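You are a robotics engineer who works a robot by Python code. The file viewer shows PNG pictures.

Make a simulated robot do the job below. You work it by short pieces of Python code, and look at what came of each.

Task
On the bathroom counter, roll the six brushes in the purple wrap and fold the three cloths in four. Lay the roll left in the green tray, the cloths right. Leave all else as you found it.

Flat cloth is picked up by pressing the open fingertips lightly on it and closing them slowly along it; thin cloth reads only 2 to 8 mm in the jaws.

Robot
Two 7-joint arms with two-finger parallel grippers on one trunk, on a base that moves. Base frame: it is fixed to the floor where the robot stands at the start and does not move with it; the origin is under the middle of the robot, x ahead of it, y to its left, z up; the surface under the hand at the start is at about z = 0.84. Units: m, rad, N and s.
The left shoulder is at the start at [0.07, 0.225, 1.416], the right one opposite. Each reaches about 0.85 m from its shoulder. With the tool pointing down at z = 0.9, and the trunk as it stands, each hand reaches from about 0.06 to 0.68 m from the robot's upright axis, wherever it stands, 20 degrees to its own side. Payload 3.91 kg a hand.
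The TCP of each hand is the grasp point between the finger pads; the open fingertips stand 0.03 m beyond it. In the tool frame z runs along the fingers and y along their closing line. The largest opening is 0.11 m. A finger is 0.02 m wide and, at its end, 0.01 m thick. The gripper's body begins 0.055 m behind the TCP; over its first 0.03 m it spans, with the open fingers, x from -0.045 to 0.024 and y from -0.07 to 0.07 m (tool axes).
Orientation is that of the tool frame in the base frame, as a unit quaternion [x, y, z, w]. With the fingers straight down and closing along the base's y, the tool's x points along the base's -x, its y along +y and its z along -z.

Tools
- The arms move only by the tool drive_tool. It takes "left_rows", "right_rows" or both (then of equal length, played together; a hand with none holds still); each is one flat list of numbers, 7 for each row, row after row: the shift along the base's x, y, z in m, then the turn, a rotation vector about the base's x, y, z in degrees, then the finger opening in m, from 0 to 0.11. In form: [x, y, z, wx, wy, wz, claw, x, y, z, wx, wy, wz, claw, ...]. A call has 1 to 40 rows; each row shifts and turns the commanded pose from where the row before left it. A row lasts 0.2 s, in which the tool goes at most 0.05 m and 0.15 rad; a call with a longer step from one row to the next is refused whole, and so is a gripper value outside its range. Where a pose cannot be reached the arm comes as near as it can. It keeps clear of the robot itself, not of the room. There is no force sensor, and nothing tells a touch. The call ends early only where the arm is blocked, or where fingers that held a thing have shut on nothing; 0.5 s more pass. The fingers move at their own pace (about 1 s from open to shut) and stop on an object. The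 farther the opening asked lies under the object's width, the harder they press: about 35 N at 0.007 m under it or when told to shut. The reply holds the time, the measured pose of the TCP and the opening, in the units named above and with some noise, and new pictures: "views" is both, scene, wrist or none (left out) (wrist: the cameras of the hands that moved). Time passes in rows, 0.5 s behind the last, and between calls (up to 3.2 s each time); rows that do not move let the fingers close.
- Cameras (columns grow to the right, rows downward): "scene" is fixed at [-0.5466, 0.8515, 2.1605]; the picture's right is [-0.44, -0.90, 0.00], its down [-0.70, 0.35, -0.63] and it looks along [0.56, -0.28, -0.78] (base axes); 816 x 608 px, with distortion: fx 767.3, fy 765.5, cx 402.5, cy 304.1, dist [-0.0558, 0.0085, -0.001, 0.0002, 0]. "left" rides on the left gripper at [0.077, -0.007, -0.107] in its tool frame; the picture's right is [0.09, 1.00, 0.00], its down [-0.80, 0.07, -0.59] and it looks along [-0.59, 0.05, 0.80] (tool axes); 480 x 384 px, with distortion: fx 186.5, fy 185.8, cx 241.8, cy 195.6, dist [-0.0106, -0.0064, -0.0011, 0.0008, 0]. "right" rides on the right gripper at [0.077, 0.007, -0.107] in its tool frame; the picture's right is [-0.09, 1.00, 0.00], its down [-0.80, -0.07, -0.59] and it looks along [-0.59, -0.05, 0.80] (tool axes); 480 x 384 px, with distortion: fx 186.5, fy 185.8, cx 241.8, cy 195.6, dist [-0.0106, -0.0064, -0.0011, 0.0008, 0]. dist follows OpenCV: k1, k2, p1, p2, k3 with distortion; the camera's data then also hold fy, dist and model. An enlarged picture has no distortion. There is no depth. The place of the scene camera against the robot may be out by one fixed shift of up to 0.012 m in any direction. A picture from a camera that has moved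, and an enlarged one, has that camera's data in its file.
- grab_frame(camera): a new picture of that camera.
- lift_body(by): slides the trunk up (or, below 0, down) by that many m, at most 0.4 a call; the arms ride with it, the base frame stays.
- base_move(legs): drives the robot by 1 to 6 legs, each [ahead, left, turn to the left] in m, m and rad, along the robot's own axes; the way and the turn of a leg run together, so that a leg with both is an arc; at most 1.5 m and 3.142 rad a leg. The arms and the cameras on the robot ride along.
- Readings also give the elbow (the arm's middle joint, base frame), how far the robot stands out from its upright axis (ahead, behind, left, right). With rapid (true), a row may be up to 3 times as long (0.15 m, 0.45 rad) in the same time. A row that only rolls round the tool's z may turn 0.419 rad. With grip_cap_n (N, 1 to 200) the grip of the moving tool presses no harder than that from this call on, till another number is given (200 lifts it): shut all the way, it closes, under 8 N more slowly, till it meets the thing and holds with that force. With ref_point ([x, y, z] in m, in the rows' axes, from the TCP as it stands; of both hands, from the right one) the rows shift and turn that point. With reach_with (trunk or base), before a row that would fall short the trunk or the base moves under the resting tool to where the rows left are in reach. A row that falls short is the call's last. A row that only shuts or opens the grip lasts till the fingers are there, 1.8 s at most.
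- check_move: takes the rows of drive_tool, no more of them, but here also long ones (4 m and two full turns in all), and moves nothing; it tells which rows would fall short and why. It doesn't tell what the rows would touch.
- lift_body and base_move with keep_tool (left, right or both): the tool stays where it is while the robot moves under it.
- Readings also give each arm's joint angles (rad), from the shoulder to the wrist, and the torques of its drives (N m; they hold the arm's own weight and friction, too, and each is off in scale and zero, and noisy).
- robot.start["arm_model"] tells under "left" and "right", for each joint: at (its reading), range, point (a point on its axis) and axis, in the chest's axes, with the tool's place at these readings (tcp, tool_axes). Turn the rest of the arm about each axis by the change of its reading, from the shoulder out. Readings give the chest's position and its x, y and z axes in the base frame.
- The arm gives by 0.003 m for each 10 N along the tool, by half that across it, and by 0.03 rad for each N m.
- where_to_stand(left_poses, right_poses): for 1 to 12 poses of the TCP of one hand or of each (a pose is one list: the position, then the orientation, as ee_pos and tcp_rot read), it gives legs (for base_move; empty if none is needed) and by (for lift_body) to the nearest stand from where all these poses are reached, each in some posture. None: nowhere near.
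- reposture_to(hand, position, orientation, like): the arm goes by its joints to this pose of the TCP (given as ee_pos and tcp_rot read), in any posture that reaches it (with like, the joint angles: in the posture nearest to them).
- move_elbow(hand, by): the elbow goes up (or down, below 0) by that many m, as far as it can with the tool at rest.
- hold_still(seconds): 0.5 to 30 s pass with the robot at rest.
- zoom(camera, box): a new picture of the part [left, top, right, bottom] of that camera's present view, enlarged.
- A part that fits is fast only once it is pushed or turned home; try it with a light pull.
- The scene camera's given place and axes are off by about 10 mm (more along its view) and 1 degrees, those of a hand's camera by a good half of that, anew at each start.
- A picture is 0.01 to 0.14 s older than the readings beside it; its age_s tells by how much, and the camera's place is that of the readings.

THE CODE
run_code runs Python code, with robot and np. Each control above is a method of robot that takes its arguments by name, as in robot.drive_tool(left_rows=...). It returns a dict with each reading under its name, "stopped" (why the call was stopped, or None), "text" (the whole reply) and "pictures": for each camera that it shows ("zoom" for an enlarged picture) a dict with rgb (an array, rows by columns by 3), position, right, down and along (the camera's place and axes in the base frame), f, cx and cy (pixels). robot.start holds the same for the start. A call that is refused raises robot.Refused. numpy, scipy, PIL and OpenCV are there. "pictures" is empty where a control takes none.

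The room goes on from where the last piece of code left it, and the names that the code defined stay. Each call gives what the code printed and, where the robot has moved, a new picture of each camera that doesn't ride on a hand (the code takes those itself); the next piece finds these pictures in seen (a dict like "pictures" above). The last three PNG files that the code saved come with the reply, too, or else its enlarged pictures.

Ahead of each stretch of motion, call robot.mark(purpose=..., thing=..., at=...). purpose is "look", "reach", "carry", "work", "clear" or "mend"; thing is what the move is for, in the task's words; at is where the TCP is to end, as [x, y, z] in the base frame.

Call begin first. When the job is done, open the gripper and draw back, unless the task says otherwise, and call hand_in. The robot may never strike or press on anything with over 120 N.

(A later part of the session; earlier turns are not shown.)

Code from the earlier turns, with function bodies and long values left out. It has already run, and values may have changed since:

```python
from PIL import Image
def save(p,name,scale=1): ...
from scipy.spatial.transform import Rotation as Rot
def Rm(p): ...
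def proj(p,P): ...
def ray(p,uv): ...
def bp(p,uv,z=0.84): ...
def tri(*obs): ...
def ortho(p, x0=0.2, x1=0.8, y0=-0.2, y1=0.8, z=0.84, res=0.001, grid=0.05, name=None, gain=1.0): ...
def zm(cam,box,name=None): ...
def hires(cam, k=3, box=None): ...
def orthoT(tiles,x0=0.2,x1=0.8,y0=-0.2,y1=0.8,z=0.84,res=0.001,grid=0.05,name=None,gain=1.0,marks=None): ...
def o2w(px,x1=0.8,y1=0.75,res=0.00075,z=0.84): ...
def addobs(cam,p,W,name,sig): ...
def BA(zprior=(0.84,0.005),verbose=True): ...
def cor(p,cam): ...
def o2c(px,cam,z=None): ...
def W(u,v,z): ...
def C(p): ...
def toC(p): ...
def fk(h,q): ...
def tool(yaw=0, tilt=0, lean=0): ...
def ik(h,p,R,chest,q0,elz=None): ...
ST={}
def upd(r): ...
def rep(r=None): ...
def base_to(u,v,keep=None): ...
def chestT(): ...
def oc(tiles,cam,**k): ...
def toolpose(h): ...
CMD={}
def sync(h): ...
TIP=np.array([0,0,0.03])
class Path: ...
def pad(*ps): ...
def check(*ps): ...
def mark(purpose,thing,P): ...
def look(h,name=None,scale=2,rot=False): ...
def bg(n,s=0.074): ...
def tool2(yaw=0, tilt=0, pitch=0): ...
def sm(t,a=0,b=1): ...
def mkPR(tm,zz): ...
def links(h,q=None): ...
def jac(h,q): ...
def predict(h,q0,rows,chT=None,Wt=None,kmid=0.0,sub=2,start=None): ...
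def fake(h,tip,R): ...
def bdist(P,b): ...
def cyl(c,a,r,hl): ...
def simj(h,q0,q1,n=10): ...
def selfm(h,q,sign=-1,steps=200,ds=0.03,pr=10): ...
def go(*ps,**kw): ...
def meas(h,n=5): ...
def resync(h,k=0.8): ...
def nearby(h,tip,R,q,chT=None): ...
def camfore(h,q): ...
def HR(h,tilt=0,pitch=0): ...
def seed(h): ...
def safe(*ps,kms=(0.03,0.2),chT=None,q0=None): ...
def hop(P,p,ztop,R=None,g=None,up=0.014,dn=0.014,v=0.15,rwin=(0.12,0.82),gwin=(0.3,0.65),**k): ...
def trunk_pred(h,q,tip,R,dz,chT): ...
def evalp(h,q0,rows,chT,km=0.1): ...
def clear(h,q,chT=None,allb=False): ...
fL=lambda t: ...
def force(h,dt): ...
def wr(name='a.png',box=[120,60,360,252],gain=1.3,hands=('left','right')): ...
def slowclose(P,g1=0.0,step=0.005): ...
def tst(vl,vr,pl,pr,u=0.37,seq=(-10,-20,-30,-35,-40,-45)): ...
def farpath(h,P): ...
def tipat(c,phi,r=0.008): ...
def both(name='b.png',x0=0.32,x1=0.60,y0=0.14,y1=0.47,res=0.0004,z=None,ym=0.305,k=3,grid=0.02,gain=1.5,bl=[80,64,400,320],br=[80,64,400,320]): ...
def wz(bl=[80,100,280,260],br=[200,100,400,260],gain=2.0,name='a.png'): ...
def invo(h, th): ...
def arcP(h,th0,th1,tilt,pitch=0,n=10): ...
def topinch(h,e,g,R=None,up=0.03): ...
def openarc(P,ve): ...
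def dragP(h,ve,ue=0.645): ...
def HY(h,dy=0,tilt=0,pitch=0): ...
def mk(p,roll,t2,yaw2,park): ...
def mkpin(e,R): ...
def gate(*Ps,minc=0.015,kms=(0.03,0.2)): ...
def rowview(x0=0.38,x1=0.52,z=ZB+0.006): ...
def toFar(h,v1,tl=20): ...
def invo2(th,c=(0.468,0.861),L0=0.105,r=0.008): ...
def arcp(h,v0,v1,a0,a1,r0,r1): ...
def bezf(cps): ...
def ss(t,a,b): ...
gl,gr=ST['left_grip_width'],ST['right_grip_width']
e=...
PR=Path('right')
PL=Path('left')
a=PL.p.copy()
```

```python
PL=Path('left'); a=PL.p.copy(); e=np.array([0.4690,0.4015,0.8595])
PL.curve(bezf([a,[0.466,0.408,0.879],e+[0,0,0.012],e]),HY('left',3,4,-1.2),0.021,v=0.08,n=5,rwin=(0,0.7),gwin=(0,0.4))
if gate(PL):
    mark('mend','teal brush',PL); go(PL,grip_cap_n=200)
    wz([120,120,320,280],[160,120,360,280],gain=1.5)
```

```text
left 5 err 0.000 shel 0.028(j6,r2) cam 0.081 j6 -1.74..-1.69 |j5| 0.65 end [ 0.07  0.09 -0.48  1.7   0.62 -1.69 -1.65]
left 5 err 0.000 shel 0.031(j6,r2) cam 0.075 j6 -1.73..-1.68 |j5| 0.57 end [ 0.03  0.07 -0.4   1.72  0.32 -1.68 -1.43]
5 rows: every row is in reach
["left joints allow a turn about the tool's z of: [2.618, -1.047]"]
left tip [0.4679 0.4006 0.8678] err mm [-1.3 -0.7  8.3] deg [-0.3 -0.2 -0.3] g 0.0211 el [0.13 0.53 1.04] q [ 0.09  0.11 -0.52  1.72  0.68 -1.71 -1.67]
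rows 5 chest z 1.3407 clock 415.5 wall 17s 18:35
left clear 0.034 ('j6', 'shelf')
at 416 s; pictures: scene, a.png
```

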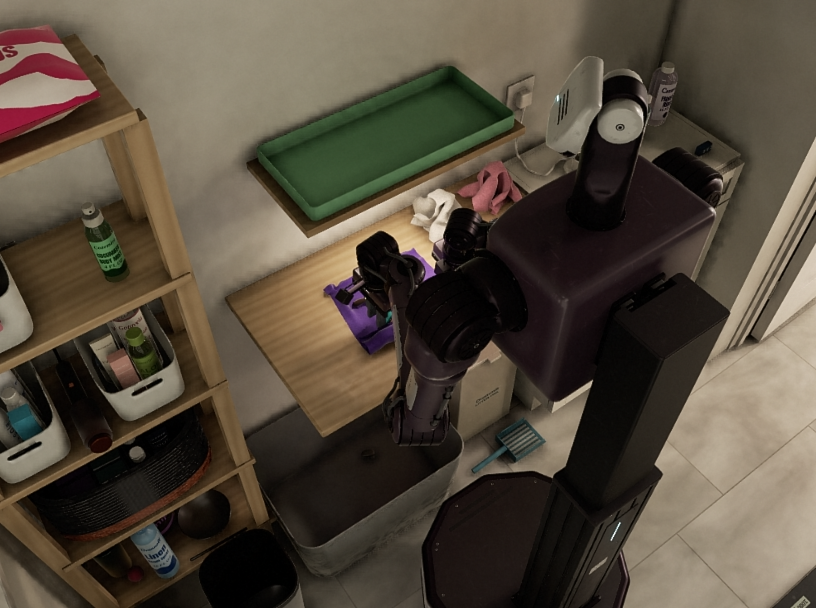

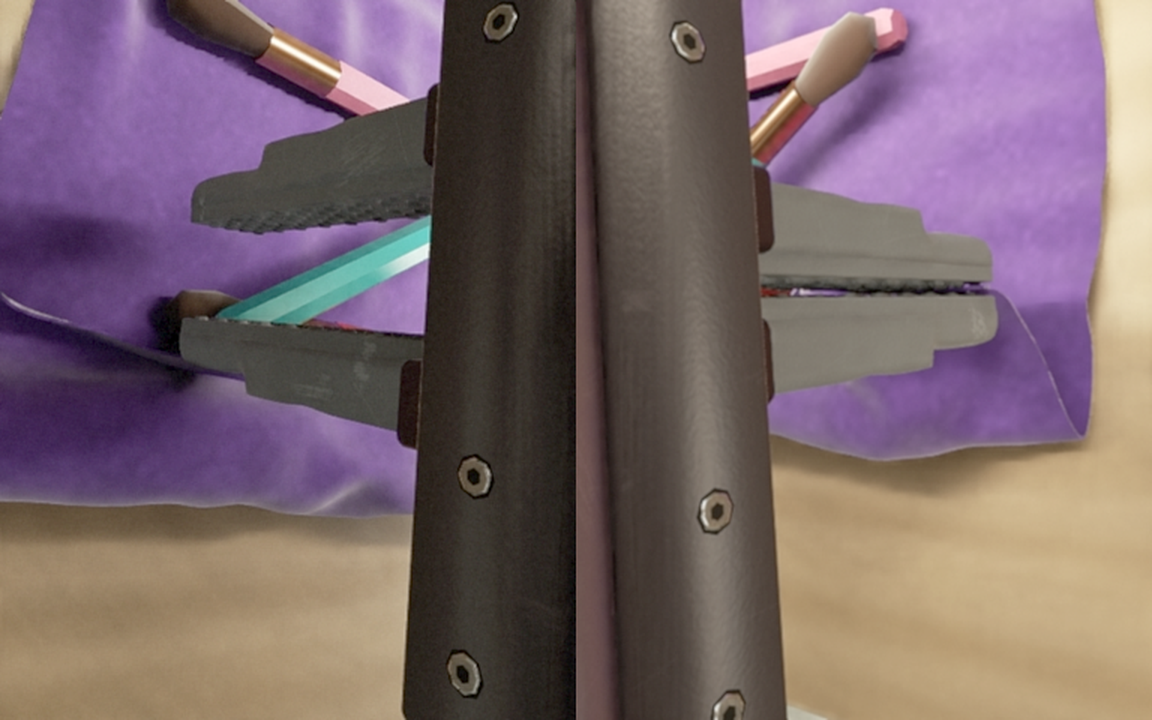

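```python
PL=Path('left'); a=PL.p.copy()
PL.curve(bezf([a,a+[0,0,0.022],[0.476,0.395,0.888]]),HY('left',3,14),0.03,v=0.08,n=4,rwin=(0.5,1),gwin=(0.6,1))
if gate(PL):
    mark('mend','teal brush',PL); go(PL,grip_cap_n=200)
    robot.hold_still(seconds=1.5)
    wr('a.png',box=[90,60,390,300],gain=1.5)
    both('b.png',x0=0.38,x1=0.64,y0=0.17,y1=0.48,ym=0.31,res=0.0003,bl=[0,64,480,320],br=[0,64,480,320],grid=0.02); zm('scene',[320,255,450,360],'c.png')
```

```text
left 4 err 0.000 shel 0.025(j6,r2) cam 0.080 j6 -1.74..-1.57 |j5| 0.66 end [ 0.01  0.14 -0.52  1.84  0.65 -1.57 -1.62]
left 4 err 0.000 shel 0.027(j6,r2) cam 0.078 j6 -1.73..-1.57 |j5| 0.58 end [-0.02  0.13 -0.46  1.86  0.38 -1.57 -1.41]
4 rows: every row is in reach
["left joints allow a turn about the tool's z of: [2.967, -5.236]"]
left tip [0.4755 0.3941 0.8874] err mm [-0.6 -0.9 -0.6] deg [ 0.1 -0.2 -0.2] g 0.0304 el [0.11 0.54 1.04] q [ 0.02  0.16 -0.56  1.86  0.7  -1.58 -1.63]
rows 4 chest z 1.3402 clock 420.7 wall 27s 18:37
left clear 0.048 ('j6', 'shelf')
at 425 s; pictures: scene, a.png, b.png, c.png
```

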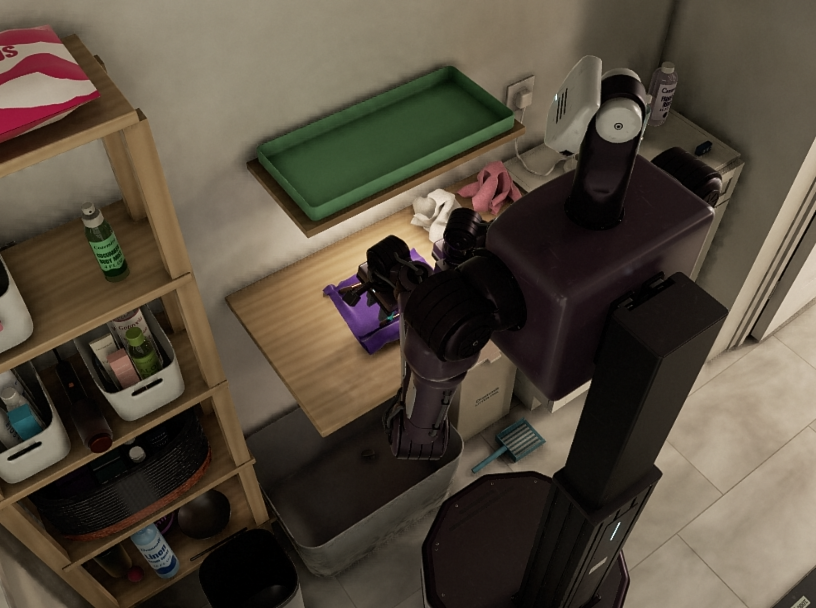

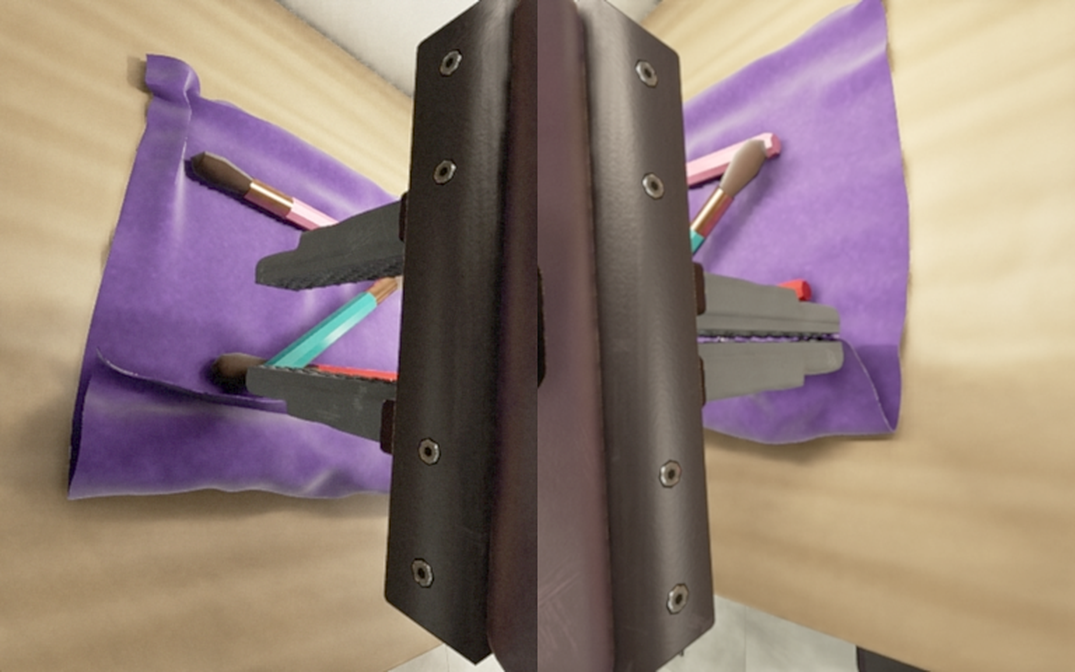

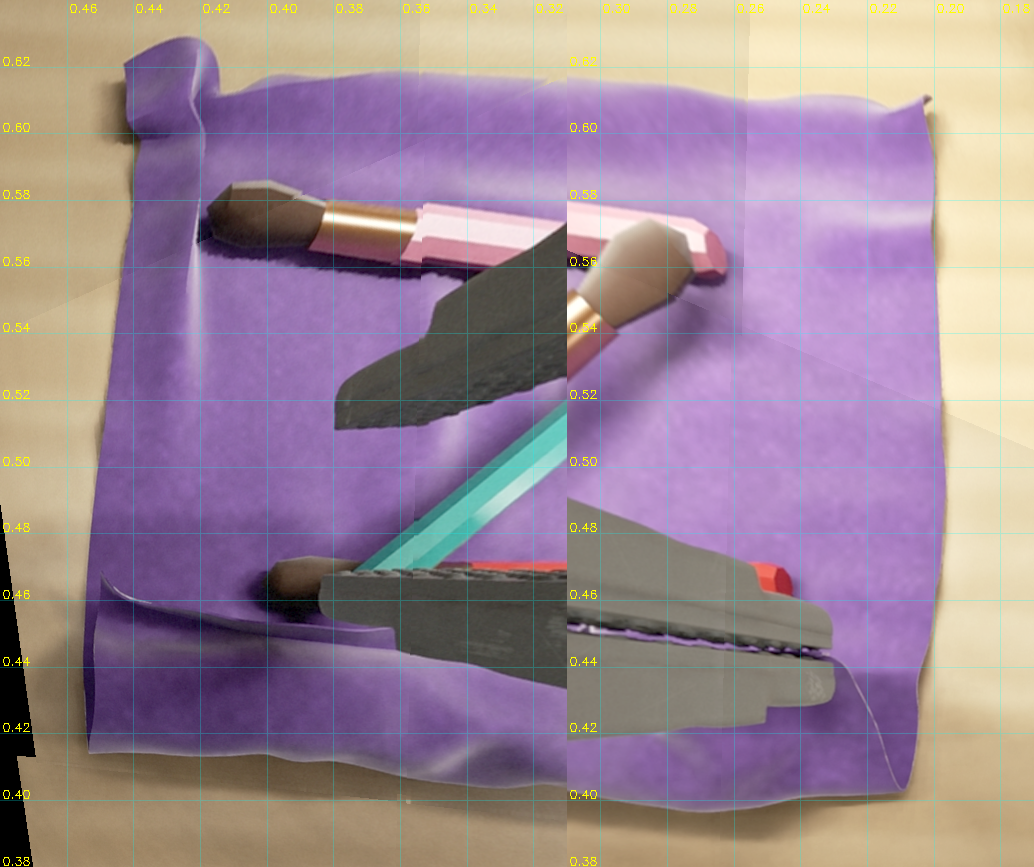

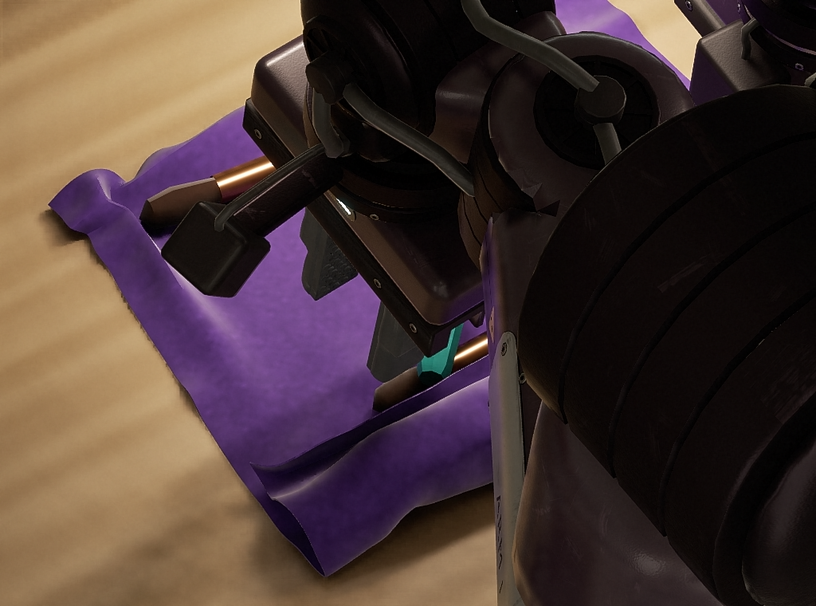

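```python
TL1=hires('left',5,[96,115,384,269]); TR1=hires('right',5,[96,115,384,269])
kw=dict(x0=0.44,x1=0.60,y0=0.25,y1=0.43,res=0.0003,grid=0.01,gain=1.4,z=0.8605)
Image.fromarray(np.hstack([oc(TL1,'left',**kw),oc(TR1,'right',**kw)])).save('b.png')
def HZ(h,yaw,tilt,pitch=0): return Rot.from_euler('z',yaw,degrees=True)*HY(h,0,tilt,pitch)
for t in (6,10,14):
  for h,p,y in (('left',[0.503,0.335,0.856],39),('left',[0.57,0.345,0.8447],-4),('left',[0.565,0.345,0.858],-4)):
    P=Path(h); P.line(p,HZ(h,y,t)); 
    for km in (0.03,0.2):
        Q,s=evalp(h,ST[h+'_joint angles'],P.rows,chestT(),km); print(t,p,s,'endclear %.3f'%clear(h,Q[-1],chestT(),True)['shelf'][0])
```

```text
6 [0.503, 0.335, 0.856] err 0.000 shel 0.032(j6,r4) cam 0.064 j6 -1.66..-1.59 |j5| 0.85 endclear 0.035
6 [0.503, 0.335, 0.856] err 0.000 shel 0.029(j6,r4) cam 0.054 j6 -1.66..-1.59 |j5| 0.63 endclear 0.031
6 [0.57, 0.345, 0.8447] err 0.000 shel 0.024(j6,r2) cam 0.081 j6 -1.58..-1.51 |j5| 0.66 endclear 0.038
6 [0.57, 0.345, 0.8447] err 0.000 shel 0.028(j6,r2) cam 0.079 j6 -1.57..-1.52 |j5| 0.58 endclear 0.038
6 [0.565, 0.345, 0.858] err 0.000 shel 0.021(j6,r2) cam 0.081 j6 -1.59..-1.55 |j5| 0.66 endclear 0.026
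6 [0.565, 0.345, 0.858] err 0.000 shel 0.022(j6,r3) cam 0.078 j6 -1.58..-1.56 |j5| 0.58 endclear 0.027
10 [0.503, 0.335, 0.856] err 0.000 shel 0.037(j6,r6) cam 0.063 j6 -1.64..-1.58 |j5| 0.88 endclear 0.037
10 [0.503, 0.335, 0.856] err 0.000 shel 0.031(j6,r5) cam 0.054 j6 -1.63..-1.58 |j5| 0.63 endclear 0.031
10 [0.57, 0.345, 0.8447] err 0.000 shel 0.027(j6,r2) cam 0.081 j6 -1.57..-1.45 |j5| 0.66 endclear 0.041
10 [0.57, 0.345, 0.8447] err 0.000 shel 0.032(j6,r2) cam 0.080 j6 -1.56..-1.46 |j5| 0.58 endclear 0.041
10 [0.565, 0.345, 0.858] err 0.000 shel 0.023(j6,r3) cam 0.081 j6 -1.57..-1.49 |j5| 0.66 endclear 0.031
10 [0.565, 0.345, 0.858] err 0.000 shel 0.024(j6,r3) cam 0.079 j6 -1.57..-1.50 |j5| 0.58 endclear 0.031
14 [0.503, 0.335, 0.856] err 0.000 shel 0.043(j6,r6) cam 0.063 j6 -1.62..-1.58 |j5| 0.91 endclear 0.043
14 [0.503, 0.335, 0.856] err 0.000 shel 0.036(j6,r6) cam 0.054 j6 -1.61..-1.58 |j5| 0.63 endclear 0.036
14 [0.57, 0.345, 0.8447] err 0.000 shel 0.032(j6,r2) cam 0.081 j6 -1.56..-1.38 |j5| 0.66 endclear 0.048
14 [0.57, 0.345, 0.8447] err 0.000 shel 0.035(j6,r2) cam 0.081 j6 -1.56..-1.40 |j5| 0.58 endclear 0.047
14 [0.565, 0.345, 0.858] err 0.000 shel 0.025(j6,r2) cam 0.081 j6 -1.56..-1.43 |j5| 0.66 endclear 0.035
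14 [0.565, 0.345, 0.858] err 0.000 shel 0.029(j6,r2) cam 0.081 j6 -1.55..-1.44 |j5| 0.57 endclear 0.035
at 430 s; pictures: b.png
```

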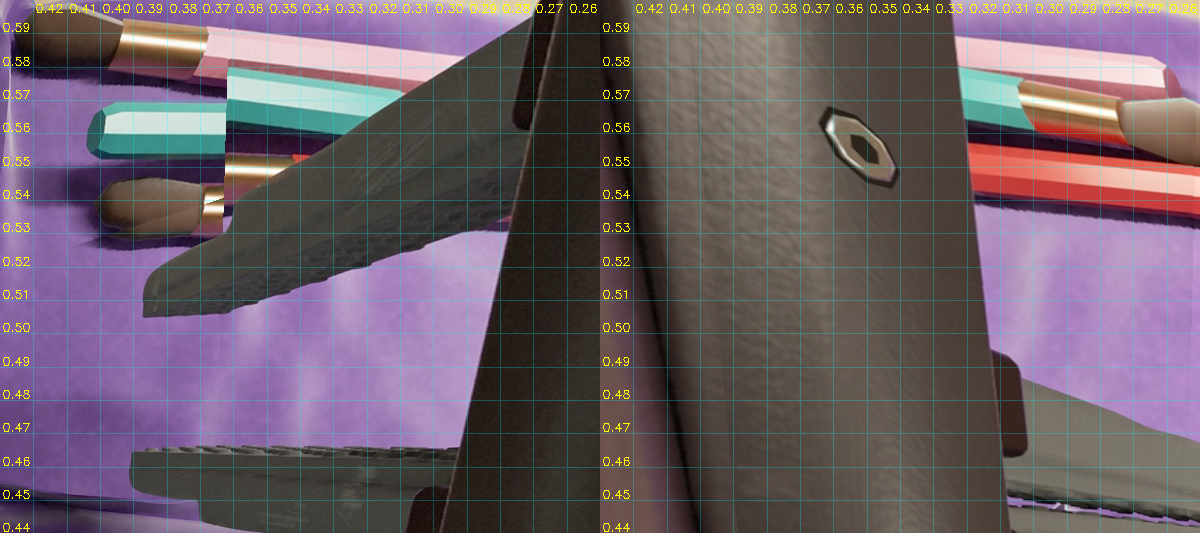

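```python
def snap(name='b.png',x0=0.38,x1=0.74,y0=0.17,y1=0.49,z=0.8478,res=0.0005,hands=('left','right')):
    ims=[]
    for h in hands:
        p=zm(h,[0,0,480,384]); ims.append(oc([p],h,x0=x0,x1=x1,y0=y0,y1=y1,z=z,res=res,grid=0.02,gain=1.4))
    im=np.hstack(ims)
    if name: Image.fromarray(im).save(name)
    return im
r=robot.grab_frame(camera='left'); print(r.get('clock'))
snap('a.png'); r=robot.grab_frame(camera='left'); print(r.get('clock'),r['text'][:200])
snap('b.png'); zm('scene',[300,225,470,360],'c.png')
```

```text
None
None taken
at 430 s; pictures: a.png, b.png, c.png
```

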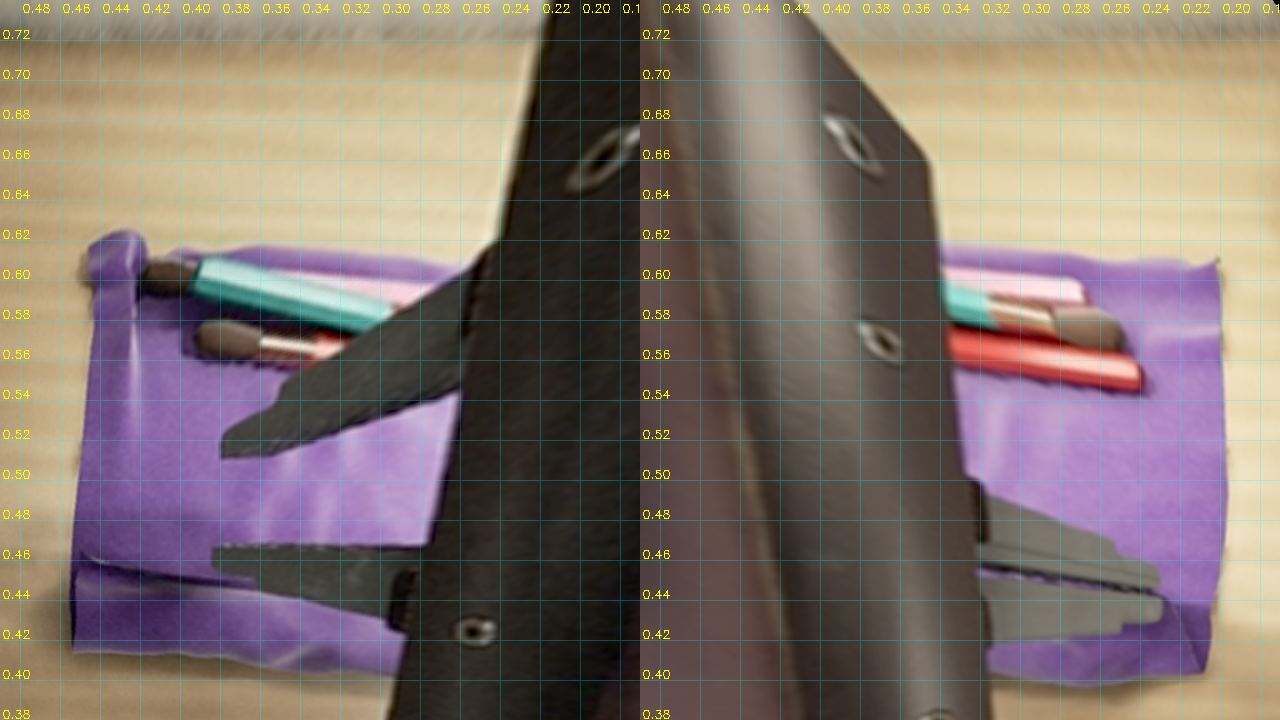

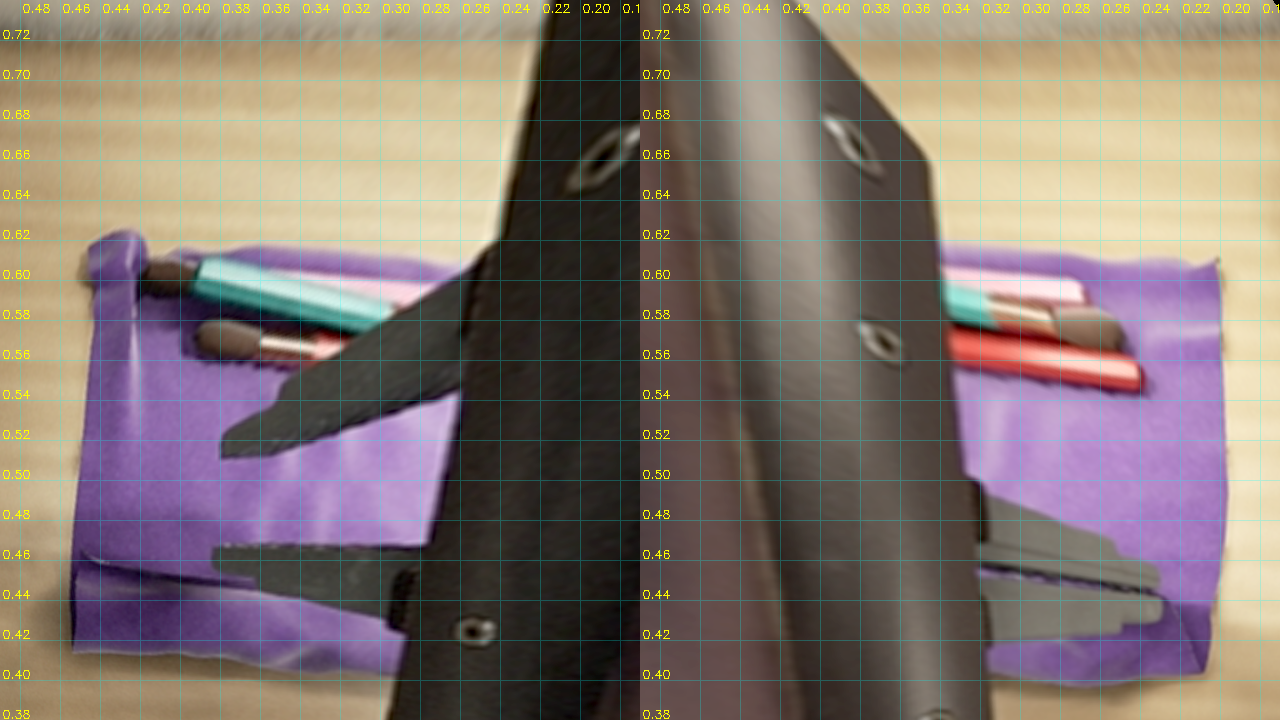

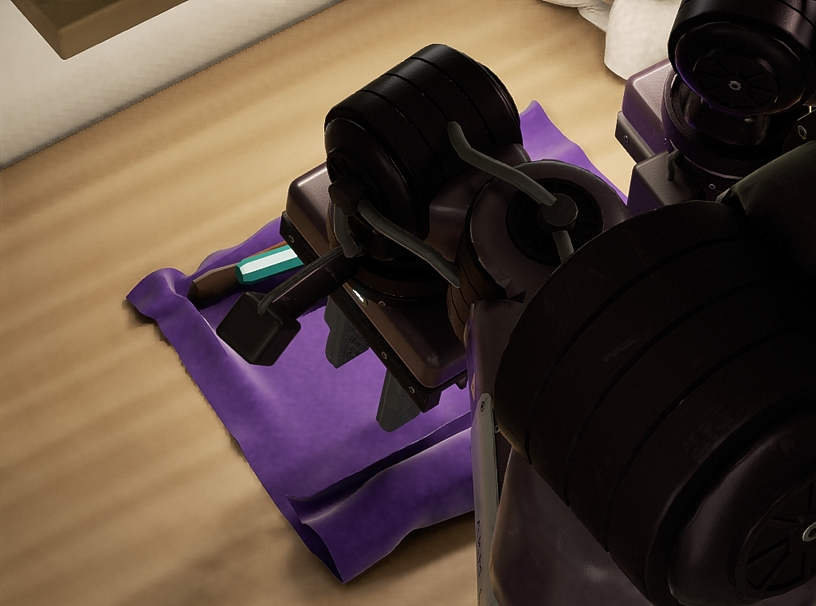

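```python
PL=Path('left'); a=PL.p.copy(); e=np.array([0.556,0.352,0.866])
PL.curve(bezf([a,[0.50,0.38,0.876],[0.53,0.36,0.868],e]),HZ('left',-6,15),0.028,v=0.12,n=6,fR=lambda t:HZ('left',3-9*t,14+4*np.sin(np.pi*t)+t))
if gate(PL):
    mark('reach','red brush',PL); go(PL,grip_cap_n=200)
    p=zm('left',[0,96,360,384]); im=np.rot90(p['rgb'],1); Image.fromarray((255*(im/255.)**(1/1.5)).astype(np.uint8)).resize((768,960),Image.LANCZOS).save('a.png')
    TL1=hires('left',4,[0,96,360,384]); TR1=hires('right',4,[0,96,360,288])
    kw=dict(x0=0.39,x1=0.63,res=0.0003,grid=0.01,gain=1.5,z=0.8478)
    Image.fromarray(np.hstack([oc(TL1,'left',y0=0.26,y1=0.46,**kw),oc(TR1,'right',y0=0.20,y1=0.36,**kw)])).save('b.png')
```

```text
left 6 err 0.000 shel 0.028(j6,r6) cam 0.081 j6 -1.54..-1.42 |j5| 0.68 end [ 0.2  -0.06 -0.42  1.5   0.44 -1.44 -1.68]
left 6 err 0.000 shel 0.027(j6,r6) cam 0.079 j6 -1.54..-1.43 |j5| 0.59 end [ 0.2  -0.01 -0.39  1.52  0.07 -1.45 -1.34]
6 rows: every row is in reach
["left joints allow a turn about the tool's z of: [4.363, -0.524]"]
left tip [0.5549 0.3518 0.865 ] err mm [-1.1 -0.2 -1. ] deg [ 0.  -0.1 -0.1] g 0.0273 el [0.16 0.48 1.05] q [ 0.19 -0.07 -0.45  1.5   0.56 -1.44 -1.78]
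rows 6 chest z 1.3408 clock 432.5 wall 23s 18:42
left clear 0.027 ('j6', 'shelf')
at 433 s; pictures: scene, a.png, b.png
```

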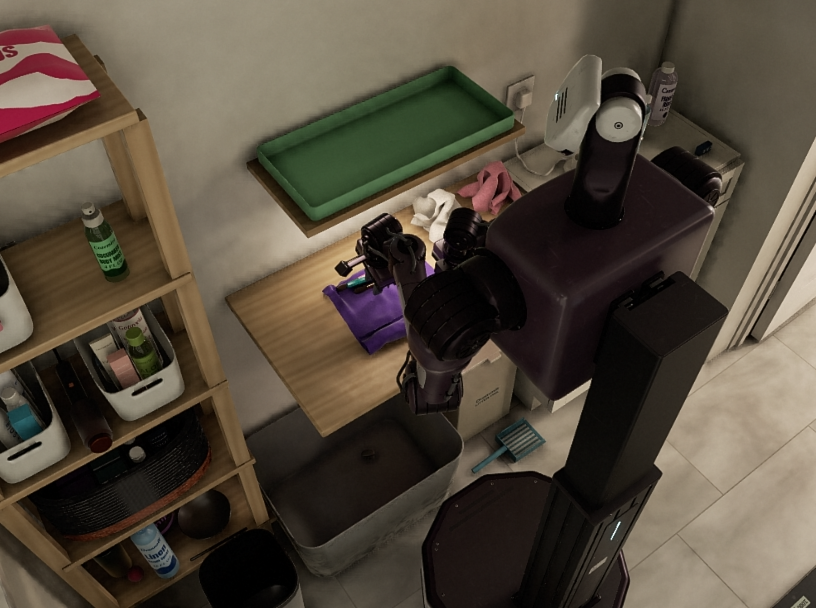

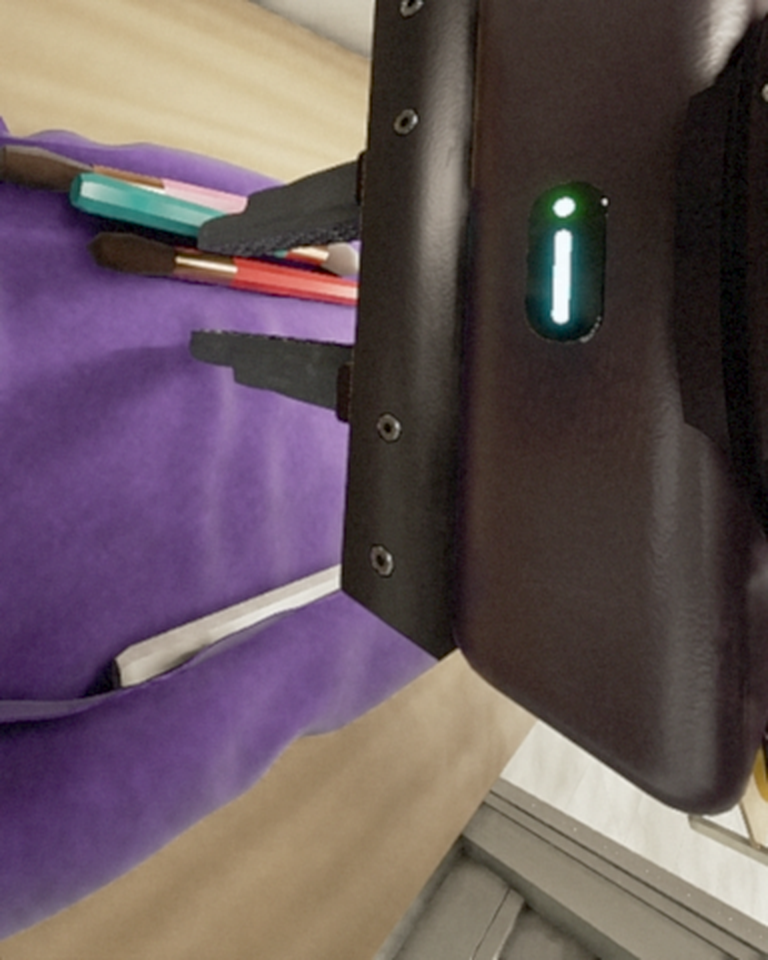

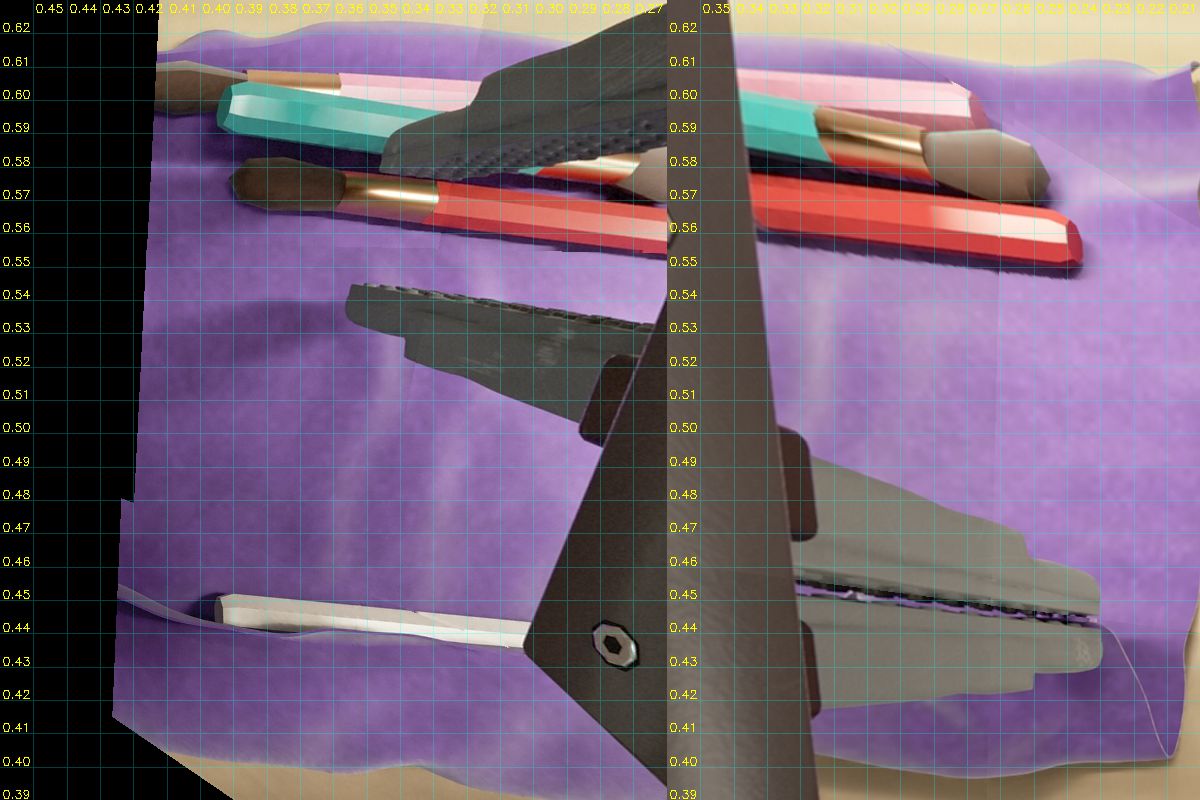

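```python
PL=Path('left'); a=PL.p.copy(); R=HZ('left',-7,8); d=np.array([np.cos(np.radians(7)),-np.sin(np.radians(7)),0])
c0=np.array([0.567,0.322,0.8587])+0.029*d+[0.001,0,0]
PL.curve(bezf([a,[0.58,0.335,0.869],c0+[0,0,0.009],c0]),R,0.042,v=0.10,n=5,rwin=(0.2,0.9),gwin=(0,0.5))
PL.line(c0-0.018*d+[0,0,-0.0012],v=0.05,n=2,ease=(True,False))
PL.line(c0-0.03*d+[0,0,0.004],HZ('left',-7,10),v=0.06,n=1,ease=False)
PL.line(c0-0.04*d+[0,0.004,0.008],HZ('left',-7,12),v=0.06,n=1,ease=False)
print([np.round(r[0],4).tolist() for r in PL.rows])
if gate(PL):
    mark('mend','red brush: roll it clear of teal',PL); go(PL,grip_cap_n=200)
    im=snap(None,x0=0.39,x1=0.64,y0=0.19,y1=0.46,res=0.0005); upd(robot.hold_still(seconds=1.0))
    Image.fromarray(np.vstack([im,snap(None,x0=0.39,x1=0.64,y0=0.19,y1=0.46,res=0.0005)])).save('b.png')
```

```text
[[0.5618, 0.3478, 0.8667], [0.5725, 0.3396, 0.8674], [0.5849, 0.3293, 0.8669], [0.594, 0.3211, 0.8639], [0.5968, 0.3185, 0.8587], [0.5934, 0.3189, 0.8585], [0.587, 0.3197, 0.858], [0.5789, 0.3207, 0.8575], [0.573, 0.3214, 0.8601], [0.567, 0.3221, 0.8627], [0.562, 0.3247, 0.8647], [0.5571, 0.3273, 0.8667]]
left 12 err 0.000 shel 0.021(j5,r4) cam 0.081 j6 -1.50..-1.43 |j5| 0.53 end [ 0.26 -0.08 -0.46  1.43  0.38 -1.49 -1.6 ]
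left 12 err 0.000 shel 0.022(j6,r12) cam 0.071 j6 -1.50..-1.44 |j5| 0.45 end [ 0.27 -0.03 -0.39  1.44 -0.22 -1.49 -1.08]
12 rows: every row is in reach
["left joints allow a turn about the tool's z of: [4.363, -0.873]"]
left tip [0.5565 0.3268 0.8659] err mm [-0.5 -0.6 -0.7] deg [ 0.2  0.1 -0.3] g 0.0422 el [0.18 0.48 1.06] q [ 0.25 -0.06 -0.46  1.45  0.26 -1.5  -1.48]
rows 12 chest z 1.3405 clock 436.4 wall 36s 18:45
left clear 0.025 ('j6', 'shelf')
at 437 s; pictures: scene, b.png
```

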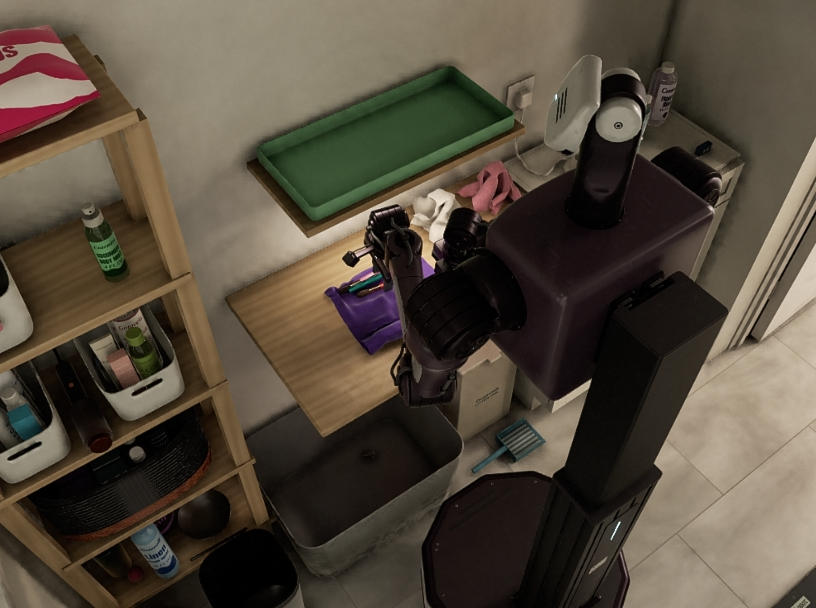

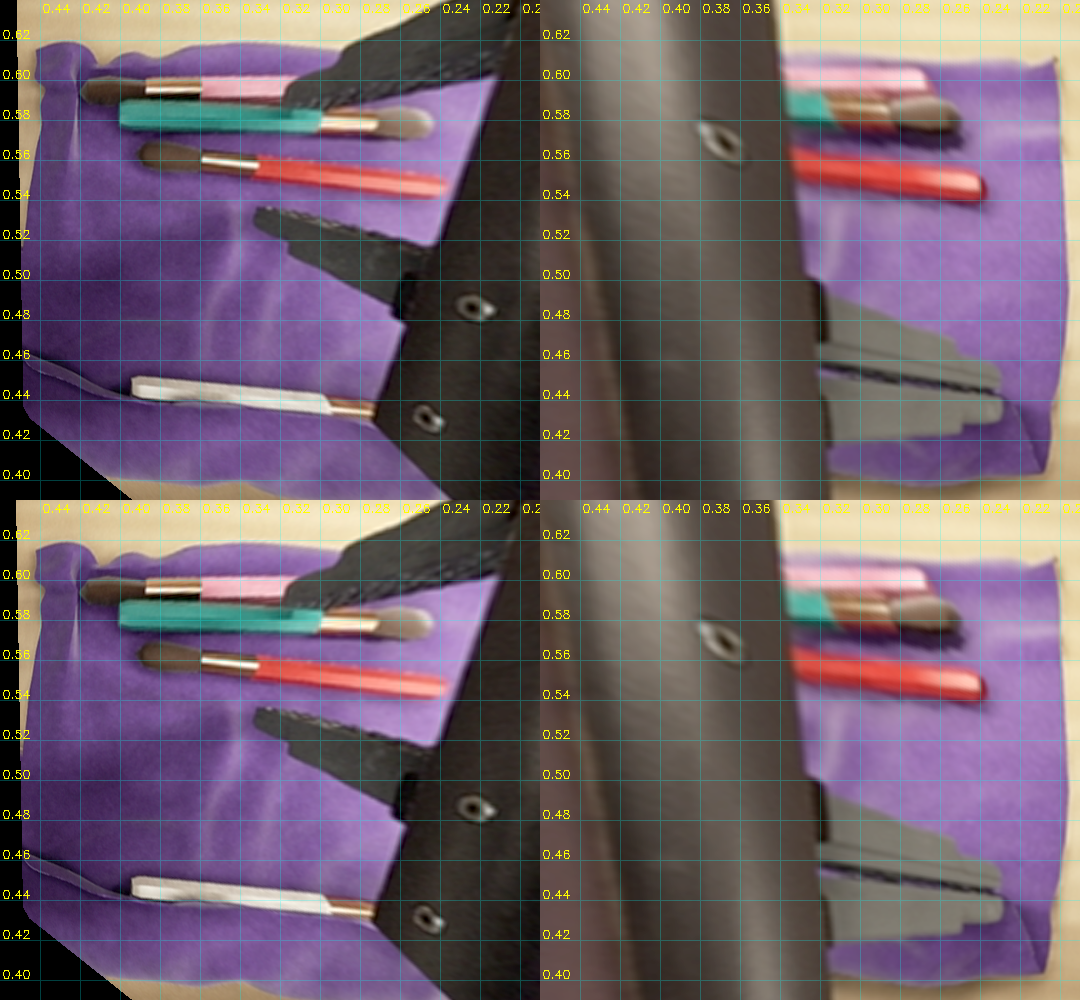

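```python
TL1=hires('left',6,[160,128,320,256]); 
Image.fromarray(oc(TL1,'left',x0=0.53,x1=0.62,y0=0.27,y1=0.40,res=0.0002,grid=0.01,gain=1.5,z=0.8482)).save('b.png')
PL=Path('left'); a=PL.p.copy(); e=np.array([0.5558,0.3345,0.8452])
PL.curve(bezf([a,e+[0,0,0.017],e]),HZ('left',-6,8),0.0205,v=0.06,n=5,rwin=(0,0.6),gwin=(0,0.1))
gate(PL)
```

```text
left 5 err 0.000 shel 0.027(j6,r1) cam 0.080 j6 -1.53..-1.50 |j5| 0.24 end [ 0.28 -0.09 -0.4   1.34  0.19 -1.5  -1.45]
left 5 err 0.000 shel 0.027(j6,r1) cam 0.075 j6 -1.53..-1.50 |j5| 0.18 end [ 0.28 -0.07 -0.37  1.35 -0.05 -1.5  -1.24]
5 rows: every row is in reach
at 437 s; pictures: scene, b.png
```

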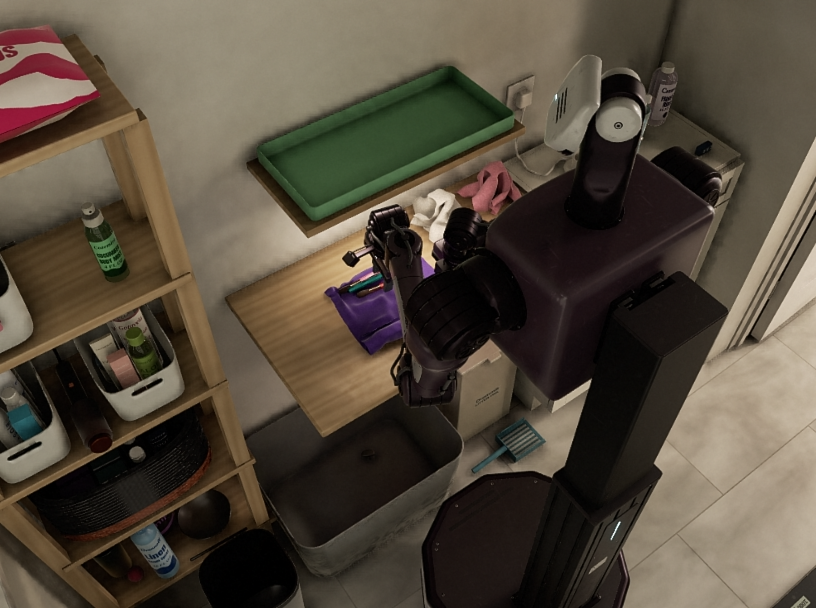

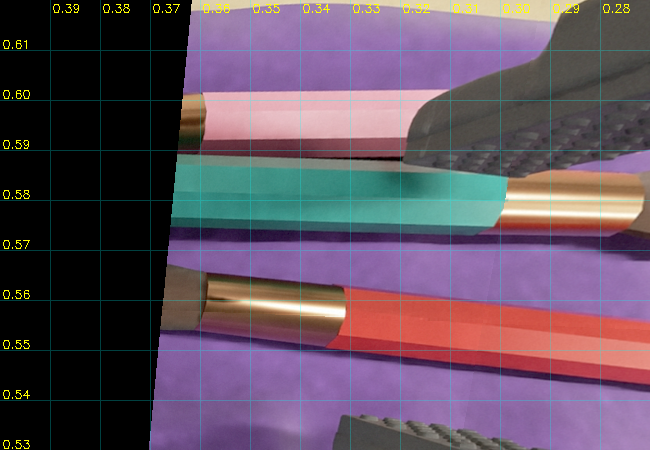

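```python
PL=Path('left'); a=PL.p.copy(); e=np.array([0.5552,0.3315,0.8452])
PL.curve(bezf([a,e+[0,0,0.017],e]),HZ('left',-6,8),0.0205,v=0.05,n=6,rwin=(0,0.6),gwin=(0,0.1))
if gate(PL):
    mark('reach','red brush',PL); go(PL,grip_cap_n=200)
    tz=(C(ST['left_ee_pos'])+CMD['left'][1].apply(TIP))[2]
    if tz<0.8462:
        PL=Path('left'); PL.grip(0.007); go(PL,grip_cap_n=20)
        if 0.009<ST['left_grip_width']<0.015:
            PL=Path('left'); a=PL.p.copy(); e=np.array([0.478,0.349,0.8495])
            PL.curve(bezf([a,a+[-0.003,0,0.014],[0.51,0.347,0.860],e+[0.006,0,0.004],e]),HZ('left',-6,8),v=0.10,n=7)
            if gate(PL):
                mark('carry','red brush',PL); go(PL,grip_cap_n=20)
    TL1=hires('left',4,[0,96,360,288]); TR1=hires('right',4,[120,96,360,288])
    kw=dict(x0=0.39,x1=0.52,res=0.00025,grid=0.01,gain=1.6,z=0.8482)
    Image.fromarray(np.hstack([oc(TL1,'left',y0=0.29,y1=0.46,**kw),oc(TR1,'right',y0=0.20,y1=0.33,**kw)])).save('b.png')
```

```text
left 6 err 0.000 shel 0.027(j6,r1) cam 0.080 j6 -1.53..-1.50 |j5| 0.24 end [ 0.28 -0.09 -0.4   1.34  0.18 -1.5  -1.44]
left 6 err 0.000 shel 0.026(j6,r1) cam 0.074 j6 -1.53..-1.50 |j5| 0.18 end [ 0.29 -0.07 -0.37  1.35 -0.1  -1.5  -1.19]
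6 rows: every row is in reach
["left joints allow a turn about the tool's z of: [4.363, -0.524]"]
left tip [0.5544 0.3302 0.8444] err mm [-0.8 -1.2 -0.8] deg [-0.2 -0.1 -0. ] g 0.0202 el [0.19 0.47 1.06] q [ 0.27 -0.09 -0.42  1.35  0.25 -1.5  -1.48]
rows 6 chest z 1.3405 clock 439.1 wall 13s 18:46
left clear 0.042 ('j5', 'shelf')
["left joints allow a turn about the tool's z of: [4.363, -0.524]"]
left tip [0.5541 0.3308 0.8449] err mm [-1.  -0.7 -0.3] deg [-0.1  0.1 -0. ] g 0.0123 el [0.19 0.47 1.06] q [ 0.27 -0.09 -0.42  1.35  0.25 -1.5  -1.48]
rows 1 chest z 1.3405 clock 440.1 wall 6s 18:47
left clear 0.041 ('j5', 'shelf')
left 7 err 0.000 shel 0.033(j6,r3) cam 0.078 j6 -1.57..-1.52 |j5| 0.23 end [ 0.05  0.03 -0.47  1.67  0.21 -1.56 -1.4 ]
left 7 err 0.000 shel 0.032(j6,r4) cam 0.071 j6 -1.57..-1.52 |j5| 0.17 end [ 0.04  0.03 -0.41  1.67 -0.1  -1.56 -1.16]
7 rows: every row is in reach
["left joints allow a turn about the tool's z of: [2.967, -2.094]"]
left tip [0.4775 0.3488 0.849 ] err mm [-0.4 -0.1 -0.5] deg [-0.1  0.1  0.1] g 0.0123 el [0.12 0.51 1.04] q [ 0.05  0.03 -0.49  1.67  0.27 -1.57 -1.44]
rows 7 chest z 1.3405 clock 442.2 wall 12s 18:47
left clear 0.050 ('j6', 'shelf')
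at 442 s; pictures: scene, b.png
```

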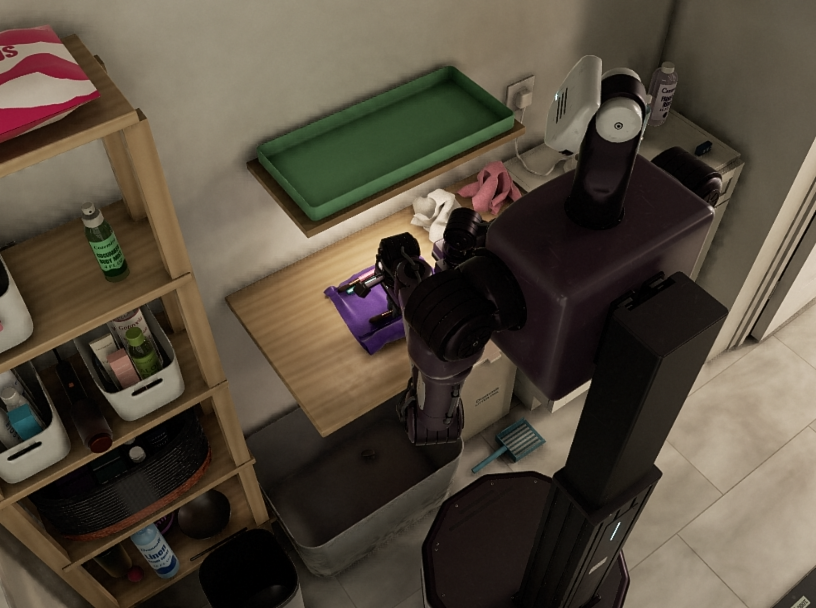

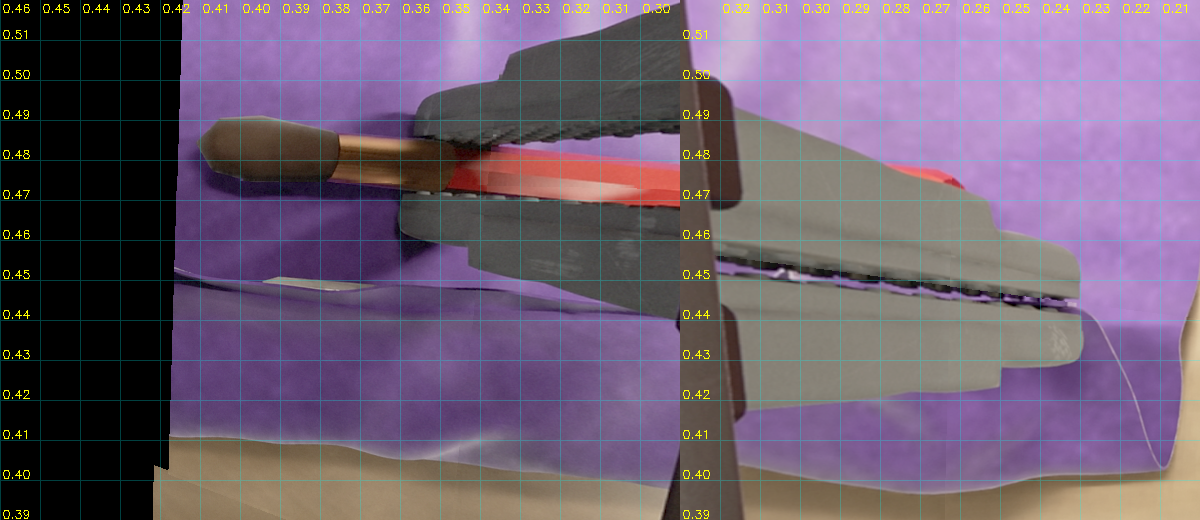

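```python
R=HZ('left',-6,8); d=np.array([np.cos(np.radians(6)),-np.sin(np.radians(6)),0])
PL=Path('left'); e=np.array([0.4682,0.346,0.8454]); PL.curve(bezf([PL.p,e+[0.001,0,0.003],e]),R,v=0.05,n=3)
mark('carry','red brush',PL); go(PL,grip_cap_n=20,quiet=True)
PL=Path('left'); PL.grip(0.017); go(PL,grip_cap_n=20,quiet=True)
PL=Path('left'); a=PL.p.copy(); c0=np.array([0.4682,0.346,0.8572])+0.0175*d
PL.line(a+[0.0015,0,0.0125],v=0.06,n=2,ease=(True,False))
PL.curve(bezf([PL.p,PL.p+[0.001,0,0.007],c0+[0,0,0.007],c0]),R,0.02,v=0.06,n=3,ease=(False,True))
PL.line(c0-0.018*d+[0,0,-0.0012],v=0.05,n=2,ease=(True,False))
a=PL.p.copy(); PL.curve(bezf([a,a+[-0.003,0,0.014],[0.466,0.39,0.877],[0.458,0.43,0.876]]),HZ('left',-5,3),0.026,v=0.12,n=6,ease=(False,True),rwin=(0.3,1))
if gate(PL):
    mark('work','red brush: roll it against white',PL); go(PL,grip_cap_n=200)
    wz([120,120,320,280],[160,120,360,280],gain=1.6)
    TL1=hires('left',4,[120,96,360,288]); TR1=hires('right',4,[120,96,360,288])
    kw=dict(x0=0.39,x1=0.52,res=0.00025,grid=0.01,gain=1.6,z=0.8482)
    Image.fromarray(np.hstack([oc(TL1,'left',y0=0.31,y1=0.48,**kw),oc(TR1,'right',y0=0.20,y1=0.33,**kw)])).save('b.png'); zm('scene',[320,265,440,360],'c.png')
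```

```text
["left joints allow a turn about the tool's z of: [3.142, -2.269]"]
["left joints allow a turn about the tool's z of: [3.142, -2.269]"]
left 14 err 0.000 shel 0.029(j6,r13) cam 0.076 j6 -1.73..-1.57 |j5| 0.26 end [-0.04  0.03 -0.23  1.82  0.1  -1.73 -1.52]
left 14 err 0.000 shel 0.023(j6,r13) cam 0.068 j6 -1.73..-1.57 |j5| 0.23 end [-0.04 -0.03 -0.13  1.82 -0.23 -1.73 -1.3 ]
14 rows: every row is in reach
["left joints allow a turn about the tool's z of: [2.094, -1.222]"]
left tip [0.4565 0.4299 0.8758] err mm [-1.6 -0.2 -0.2] deg [ 0.1 -0.3 -0.4] g 0.0253 el [0.1  0.52 1.04] q [-0.04  0.06 -0.28  1.84  0.2  -1.73 -1.57]
rows 14 chest z 1.3405 clock 447.5 wall 33s 18:48
left clear 0.034 ('j6', 'shelf')
at 448 s; pictures: scene, a.png, b.png, c.png
```

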